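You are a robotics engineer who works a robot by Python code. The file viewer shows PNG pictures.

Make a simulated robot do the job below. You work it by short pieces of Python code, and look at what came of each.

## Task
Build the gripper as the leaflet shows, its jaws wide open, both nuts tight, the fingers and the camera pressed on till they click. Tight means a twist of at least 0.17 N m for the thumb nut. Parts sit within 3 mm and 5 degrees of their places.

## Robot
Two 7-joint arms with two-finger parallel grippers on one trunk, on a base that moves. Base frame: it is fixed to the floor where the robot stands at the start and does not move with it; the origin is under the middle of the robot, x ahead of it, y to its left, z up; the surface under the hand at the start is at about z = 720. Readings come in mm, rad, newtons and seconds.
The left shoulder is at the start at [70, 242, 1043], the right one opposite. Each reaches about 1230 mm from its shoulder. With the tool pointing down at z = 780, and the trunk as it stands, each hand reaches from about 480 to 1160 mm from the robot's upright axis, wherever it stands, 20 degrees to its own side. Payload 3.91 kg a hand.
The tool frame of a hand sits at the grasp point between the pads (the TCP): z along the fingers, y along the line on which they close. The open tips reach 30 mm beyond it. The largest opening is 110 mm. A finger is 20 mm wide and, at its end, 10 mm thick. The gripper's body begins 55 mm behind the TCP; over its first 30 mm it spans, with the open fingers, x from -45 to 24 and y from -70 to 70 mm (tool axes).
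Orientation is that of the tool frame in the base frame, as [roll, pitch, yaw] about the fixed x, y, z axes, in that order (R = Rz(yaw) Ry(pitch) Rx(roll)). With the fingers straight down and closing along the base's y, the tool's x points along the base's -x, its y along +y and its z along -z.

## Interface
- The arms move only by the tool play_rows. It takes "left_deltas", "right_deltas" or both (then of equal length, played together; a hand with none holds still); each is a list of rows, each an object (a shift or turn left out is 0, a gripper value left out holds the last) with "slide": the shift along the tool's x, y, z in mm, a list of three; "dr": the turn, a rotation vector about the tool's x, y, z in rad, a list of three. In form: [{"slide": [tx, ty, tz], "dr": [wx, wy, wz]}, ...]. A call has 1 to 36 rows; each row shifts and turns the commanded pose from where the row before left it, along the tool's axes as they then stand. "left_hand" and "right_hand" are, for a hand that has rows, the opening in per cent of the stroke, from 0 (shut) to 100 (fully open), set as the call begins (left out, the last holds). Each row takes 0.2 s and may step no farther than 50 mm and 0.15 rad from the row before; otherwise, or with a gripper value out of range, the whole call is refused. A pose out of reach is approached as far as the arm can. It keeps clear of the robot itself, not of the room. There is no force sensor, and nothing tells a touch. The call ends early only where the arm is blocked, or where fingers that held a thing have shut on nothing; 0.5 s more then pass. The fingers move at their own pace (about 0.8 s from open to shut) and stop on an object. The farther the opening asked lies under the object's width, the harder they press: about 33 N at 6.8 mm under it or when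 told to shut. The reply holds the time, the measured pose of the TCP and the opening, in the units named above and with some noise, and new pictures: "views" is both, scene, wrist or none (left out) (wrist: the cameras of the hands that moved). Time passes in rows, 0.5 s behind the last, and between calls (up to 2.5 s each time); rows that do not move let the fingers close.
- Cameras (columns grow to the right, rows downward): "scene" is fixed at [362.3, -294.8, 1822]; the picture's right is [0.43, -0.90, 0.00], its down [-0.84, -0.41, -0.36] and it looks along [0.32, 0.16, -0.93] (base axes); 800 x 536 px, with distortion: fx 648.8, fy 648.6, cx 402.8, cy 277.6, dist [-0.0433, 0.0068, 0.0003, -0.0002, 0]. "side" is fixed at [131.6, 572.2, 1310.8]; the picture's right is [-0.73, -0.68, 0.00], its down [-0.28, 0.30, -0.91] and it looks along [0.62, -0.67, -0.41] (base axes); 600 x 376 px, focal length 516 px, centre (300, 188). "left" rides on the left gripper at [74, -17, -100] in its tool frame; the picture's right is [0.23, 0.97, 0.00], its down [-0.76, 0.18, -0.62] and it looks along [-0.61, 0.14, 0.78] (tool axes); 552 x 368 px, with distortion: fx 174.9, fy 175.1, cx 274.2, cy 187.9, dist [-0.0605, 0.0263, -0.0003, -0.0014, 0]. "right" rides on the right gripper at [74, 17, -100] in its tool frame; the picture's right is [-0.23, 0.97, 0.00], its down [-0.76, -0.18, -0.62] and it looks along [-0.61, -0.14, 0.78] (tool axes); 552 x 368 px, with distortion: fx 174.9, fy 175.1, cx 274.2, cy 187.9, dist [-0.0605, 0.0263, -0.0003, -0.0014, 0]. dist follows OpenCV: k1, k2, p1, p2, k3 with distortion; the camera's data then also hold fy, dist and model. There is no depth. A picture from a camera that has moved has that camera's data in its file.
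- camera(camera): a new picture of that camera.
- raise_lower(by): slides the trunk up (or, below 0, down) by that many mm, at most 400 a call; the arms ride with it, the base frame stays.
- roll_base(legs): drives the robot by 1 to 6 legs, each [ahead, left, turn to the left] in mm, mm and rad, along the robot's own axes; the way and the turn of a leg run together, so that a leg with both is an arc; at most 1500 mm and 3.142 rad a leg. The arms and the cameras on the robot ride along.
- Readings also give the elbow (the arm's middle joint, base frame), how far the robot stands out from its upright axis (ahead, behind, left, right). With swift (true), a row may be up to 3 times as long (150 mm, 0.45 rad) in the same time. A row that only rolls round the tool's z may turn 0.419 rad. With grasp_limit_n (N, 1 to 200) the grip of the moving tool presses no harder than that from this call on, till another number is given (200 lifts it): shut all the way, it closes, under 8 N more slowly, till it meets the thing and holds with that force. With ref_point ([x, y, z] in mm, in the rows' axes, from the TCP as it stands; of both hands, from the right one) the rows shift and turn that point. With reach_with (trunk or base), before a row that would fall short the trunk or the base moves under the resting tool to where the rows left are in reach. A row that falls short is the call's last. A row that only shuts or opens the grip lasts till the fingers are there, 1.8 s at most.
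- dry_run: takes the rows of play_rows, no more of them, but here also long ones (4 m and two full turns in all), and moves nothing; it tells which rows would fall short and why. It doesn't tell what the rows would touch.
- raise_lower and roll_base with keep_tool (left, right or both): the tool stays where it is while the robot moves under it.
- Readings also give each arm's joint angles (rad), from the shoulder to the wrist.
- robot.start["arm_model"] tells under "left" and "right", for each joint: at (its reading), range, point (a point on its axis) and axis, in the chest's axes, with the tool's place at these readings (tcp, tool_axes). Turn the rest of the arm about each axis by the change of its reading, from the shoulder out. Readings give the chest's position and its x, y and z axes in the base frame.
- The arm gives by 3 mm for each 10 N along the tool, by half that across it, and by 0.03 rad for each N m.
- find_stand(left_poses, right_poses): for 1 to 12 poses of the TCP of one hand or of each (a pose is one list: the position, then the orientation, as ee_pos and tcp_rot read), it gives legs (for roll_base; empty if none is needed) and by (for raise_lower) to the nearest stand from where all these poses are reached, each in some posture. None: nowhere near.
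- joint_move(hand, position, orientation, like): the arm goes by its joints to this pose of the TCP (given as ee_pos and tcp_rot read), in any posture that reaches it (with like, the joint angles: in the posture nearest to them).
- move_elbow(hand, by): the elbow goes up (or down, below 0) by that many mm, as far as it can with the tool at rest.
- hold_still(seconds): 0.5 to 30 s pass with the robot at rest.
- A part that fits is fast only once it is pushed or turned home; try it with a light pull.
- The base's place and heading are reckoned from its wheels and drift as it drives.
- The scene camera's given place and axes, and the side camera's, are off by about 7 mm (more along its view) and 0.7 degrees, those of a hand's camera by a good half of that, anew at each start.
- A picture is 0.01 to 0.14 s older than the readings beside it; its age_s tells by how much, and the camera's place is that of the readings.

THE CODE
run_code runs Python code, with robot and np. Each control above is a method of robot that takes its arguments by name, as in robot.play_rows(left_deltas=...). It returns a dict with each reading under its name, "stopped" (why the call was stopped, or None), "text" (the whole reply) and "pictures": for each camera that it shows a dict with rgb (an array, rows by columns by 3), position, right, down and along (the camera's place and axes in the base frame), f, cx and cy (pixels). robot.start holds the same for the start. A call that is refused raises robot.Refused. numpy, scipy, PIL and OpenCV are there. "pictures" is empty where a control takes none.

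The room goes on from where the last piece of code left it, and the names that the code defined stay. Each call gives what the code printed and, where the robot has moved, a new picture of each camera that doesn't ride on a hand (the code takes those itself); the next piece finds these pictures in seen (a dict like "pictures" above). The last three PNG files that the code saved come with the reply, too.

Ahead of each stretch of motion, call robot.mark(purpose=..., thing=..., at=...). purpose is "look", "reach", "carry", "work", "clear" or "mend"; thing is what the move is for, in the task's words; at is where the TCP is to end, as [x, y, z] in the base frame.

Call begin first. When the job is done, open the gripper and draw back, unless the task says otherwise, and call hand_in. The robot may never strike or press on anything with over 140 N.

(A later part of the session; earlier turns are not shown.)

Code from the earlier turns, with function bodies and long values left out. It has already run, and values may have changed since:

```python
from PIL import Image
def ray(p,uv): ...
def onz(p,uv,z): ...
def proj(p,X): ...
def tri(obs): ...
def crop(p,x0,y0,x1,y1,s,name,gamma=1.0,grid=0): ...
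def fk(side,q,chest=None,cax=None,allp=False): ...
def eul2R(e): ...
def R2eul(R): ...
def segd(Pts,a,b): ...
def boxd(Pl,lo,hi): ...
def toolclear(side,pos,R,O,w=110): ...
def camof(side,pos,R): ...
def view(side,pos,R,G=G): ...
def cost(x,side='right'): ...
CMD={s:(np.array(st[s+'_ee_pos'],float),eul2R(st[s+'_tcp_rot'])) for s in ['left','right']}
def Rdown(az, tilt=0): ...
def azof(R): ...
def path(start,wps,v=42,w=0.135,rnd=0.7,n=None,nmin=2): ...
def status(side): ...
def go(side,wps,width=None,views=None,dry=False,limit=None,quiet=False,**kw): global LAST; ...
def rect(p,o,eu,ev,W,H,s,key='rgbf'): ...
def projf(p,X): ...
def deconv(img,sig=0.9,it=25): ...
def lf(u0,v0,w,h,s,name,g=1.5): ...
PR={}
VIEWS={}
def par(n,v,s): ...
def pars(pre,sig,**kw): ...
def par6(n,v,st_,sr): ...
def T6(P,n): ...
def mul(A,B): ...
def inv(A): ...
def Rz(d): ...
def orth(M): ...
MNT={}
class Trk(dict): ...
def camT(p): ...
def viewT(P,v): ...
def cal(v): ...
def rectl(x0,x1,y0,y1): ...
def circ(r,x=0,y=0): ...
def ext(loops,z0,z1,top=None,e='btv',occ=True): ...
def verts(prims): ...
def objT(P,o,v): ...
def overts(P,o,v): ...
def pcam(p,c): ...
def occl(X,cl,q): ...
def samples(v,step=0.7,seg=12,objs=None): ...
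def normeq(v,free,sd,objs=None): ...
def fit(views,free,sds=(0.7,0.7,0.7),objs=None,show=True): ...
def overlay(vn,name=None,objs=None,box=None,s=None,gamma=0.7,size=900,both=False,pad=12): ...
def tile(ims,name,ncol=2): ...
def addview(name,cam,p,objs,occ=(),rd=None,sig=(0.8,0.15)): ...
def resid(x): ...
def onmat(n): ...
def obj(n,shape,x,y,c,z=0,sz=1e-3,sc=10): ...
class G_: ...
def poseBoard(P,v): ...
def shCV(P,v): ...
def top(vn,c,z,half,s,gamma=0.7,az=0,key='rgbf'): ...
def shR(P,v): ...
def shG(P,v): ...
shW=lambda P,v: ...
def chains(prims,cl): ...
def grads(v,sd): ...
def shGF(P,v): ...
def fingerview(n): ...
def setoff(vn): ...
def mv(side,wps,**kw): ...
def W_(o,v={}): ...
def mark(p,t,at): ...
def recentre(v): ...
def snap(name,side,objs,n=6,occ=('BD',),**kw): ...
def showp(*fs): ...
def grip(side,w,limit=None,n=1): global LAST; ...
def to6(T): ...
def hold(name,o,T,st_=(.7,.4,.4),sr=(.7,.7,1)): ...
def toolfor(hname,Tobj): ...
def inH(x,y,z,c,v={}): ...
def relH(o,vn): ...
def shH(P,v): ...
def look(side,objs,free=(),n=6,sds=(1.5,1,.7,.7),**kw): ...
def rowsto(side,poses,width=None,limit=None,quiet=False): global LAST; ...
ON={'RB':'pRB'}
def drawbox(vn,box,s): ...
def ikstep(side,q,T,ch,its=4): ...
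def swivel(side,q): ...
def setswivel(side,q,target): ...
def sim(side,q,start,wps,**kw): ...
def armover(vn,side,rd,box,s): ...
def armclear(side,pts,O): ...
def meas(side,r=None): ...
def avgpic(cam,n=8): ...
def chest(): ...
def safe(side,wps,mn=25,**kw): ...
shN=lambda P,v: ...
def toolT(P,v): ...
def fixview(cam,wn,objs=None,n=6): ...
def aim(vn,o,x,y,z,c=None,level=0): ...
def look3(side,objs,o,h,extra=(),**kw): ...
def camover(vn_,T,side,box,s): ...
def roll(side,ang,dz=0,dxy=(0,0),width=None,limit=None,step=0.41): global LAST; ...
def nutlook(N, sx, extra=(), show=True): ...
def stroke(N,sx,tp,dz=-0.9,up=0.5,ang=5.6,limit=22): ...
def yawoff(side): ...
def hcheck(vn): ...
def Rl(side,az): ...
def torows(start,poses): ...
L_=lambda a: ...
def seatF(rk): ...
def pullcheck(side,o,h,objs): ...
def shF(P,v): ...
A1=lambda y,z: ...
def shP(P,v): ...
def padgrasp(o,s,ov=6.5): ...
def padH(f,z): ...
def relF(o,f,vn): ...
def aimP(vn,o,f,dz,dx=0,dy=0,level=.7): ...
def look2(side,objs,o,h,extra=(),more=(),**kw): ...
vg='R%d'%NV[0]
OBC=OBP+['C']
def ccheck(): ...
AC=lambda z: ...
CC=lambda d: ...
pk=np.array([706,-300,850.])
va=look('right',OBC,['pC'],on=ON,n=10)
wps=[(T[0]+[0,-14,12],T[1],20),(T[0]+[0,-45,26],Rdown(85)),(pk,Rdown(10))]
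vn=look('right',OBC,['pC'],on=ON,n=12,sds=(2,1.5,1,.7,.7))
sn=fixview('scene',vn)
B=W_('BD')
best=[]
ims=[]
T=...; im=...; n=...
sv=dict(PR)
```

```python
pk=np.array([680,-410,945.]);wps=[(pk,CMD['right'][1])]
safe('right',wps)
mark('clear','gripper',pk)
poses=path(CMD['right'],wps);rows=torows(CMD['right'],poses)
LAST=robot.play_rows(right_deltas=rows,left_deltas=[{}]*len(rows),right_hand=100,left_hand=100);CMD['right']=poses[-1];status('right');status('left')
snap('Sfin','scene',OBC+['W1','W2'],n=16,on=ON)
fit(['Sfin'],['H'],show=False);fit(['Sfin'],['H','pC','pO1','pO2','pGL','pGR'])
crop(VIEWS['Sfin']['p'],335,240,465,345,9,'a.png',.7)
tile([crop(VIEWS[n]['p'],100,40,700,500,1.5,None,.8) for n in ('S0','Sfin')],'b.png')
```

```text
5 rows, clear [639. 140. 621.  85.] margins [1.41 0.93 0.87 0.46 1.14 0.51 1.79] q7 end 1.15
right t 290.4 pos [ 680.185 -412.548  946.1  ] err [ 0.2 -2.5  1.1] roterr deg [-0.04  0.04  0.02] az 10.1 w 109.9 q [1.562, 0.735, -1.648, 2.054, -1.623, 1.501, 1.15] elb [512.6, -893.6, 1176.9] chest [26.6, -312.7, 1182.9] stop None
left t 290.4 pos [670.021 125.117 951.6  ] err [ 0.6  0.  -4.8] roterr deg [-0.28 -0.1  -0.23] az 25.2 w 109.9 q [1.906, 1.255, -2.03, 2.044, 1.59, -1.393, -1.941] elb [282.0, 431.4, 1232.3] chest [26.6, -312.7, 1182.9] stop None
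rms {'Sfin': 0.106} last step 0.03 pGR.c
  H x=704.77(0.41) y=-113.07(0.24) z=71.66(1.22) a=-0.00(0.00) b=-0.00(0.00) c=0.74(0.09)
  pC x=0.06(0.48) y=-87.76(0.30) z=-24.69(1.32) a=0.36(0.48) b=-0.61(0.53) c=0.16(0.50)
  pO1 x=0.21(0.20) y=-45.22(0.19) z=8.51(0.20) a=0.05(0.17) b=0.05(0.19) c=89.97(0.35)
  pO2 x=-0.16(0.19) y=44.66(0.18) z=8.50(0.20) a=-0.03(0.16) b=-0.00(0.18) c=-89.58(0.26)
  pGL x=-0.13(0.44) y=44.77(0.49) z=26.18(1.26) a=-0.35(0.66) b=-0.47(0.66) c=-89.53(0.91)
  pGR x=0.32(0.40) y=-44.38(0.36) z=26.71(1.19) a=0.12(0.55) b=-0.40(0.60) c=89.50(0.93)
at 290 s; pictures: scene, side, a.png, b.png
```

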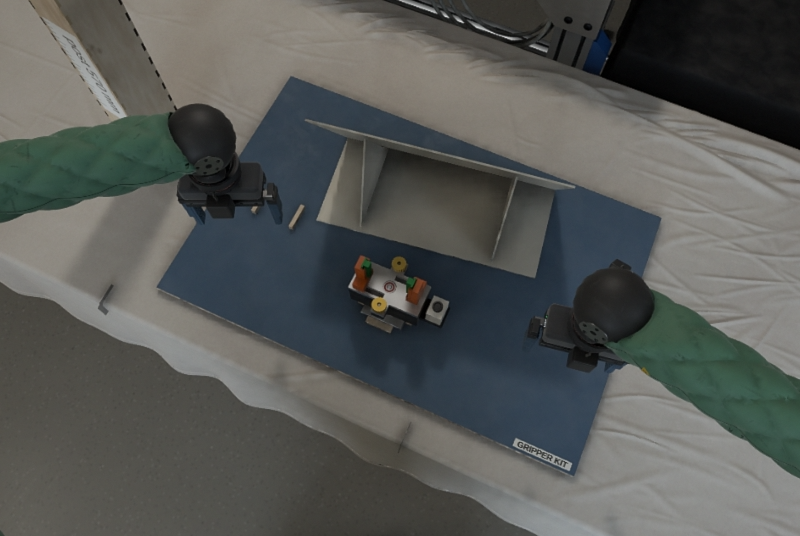

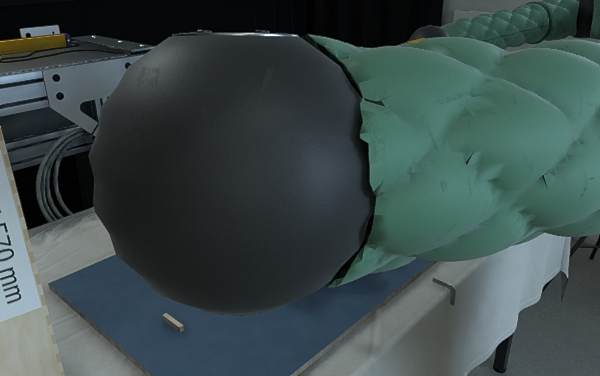

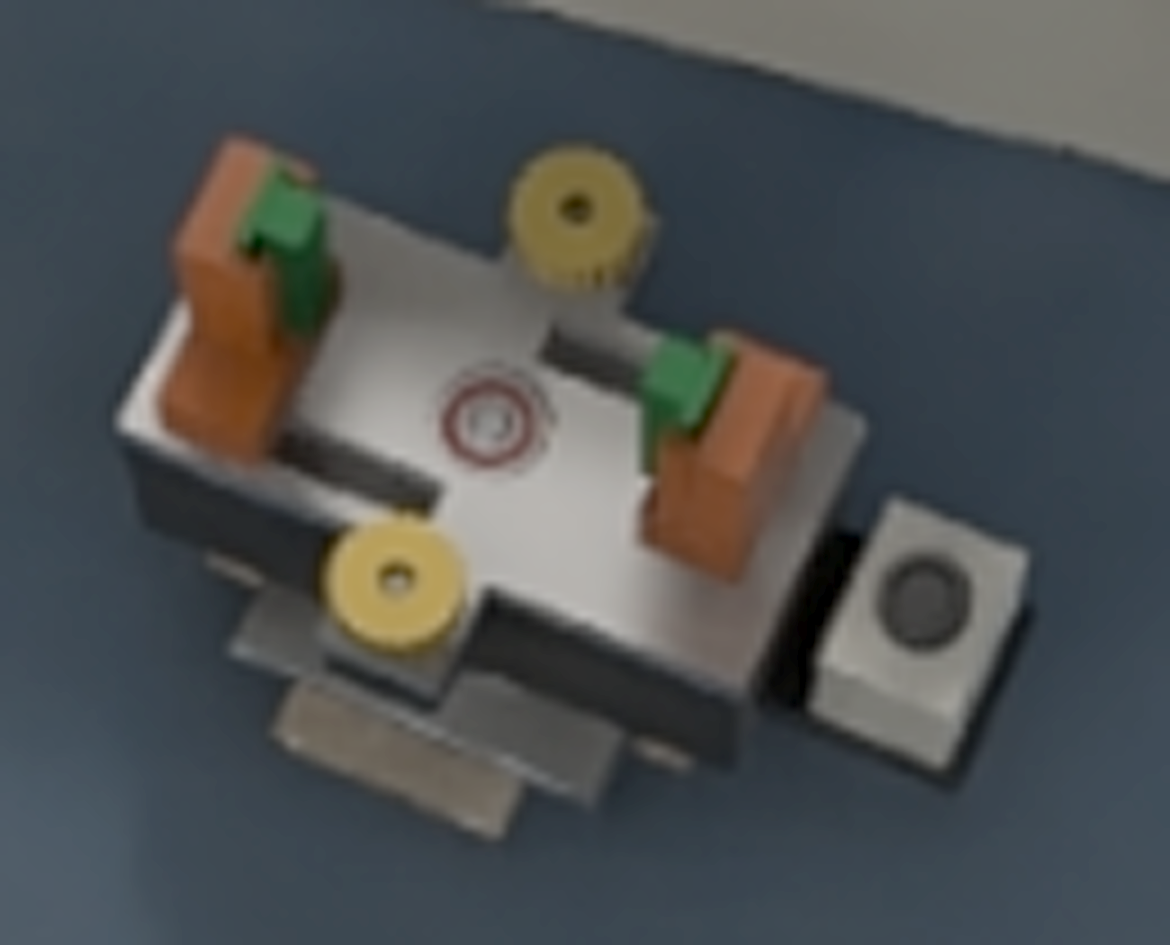

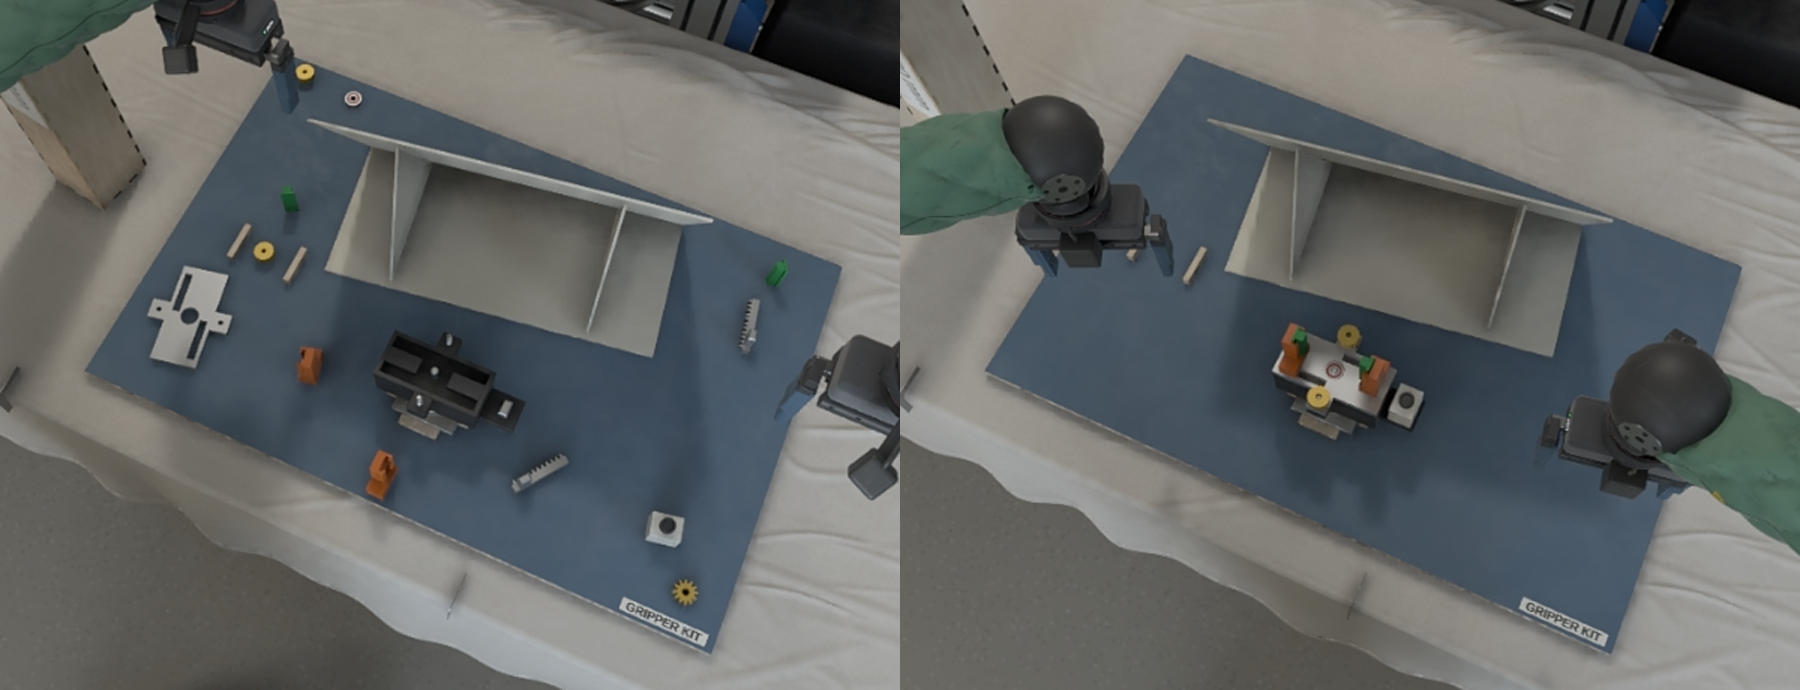

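Request:
hand_in()

```text
Handed in.
```

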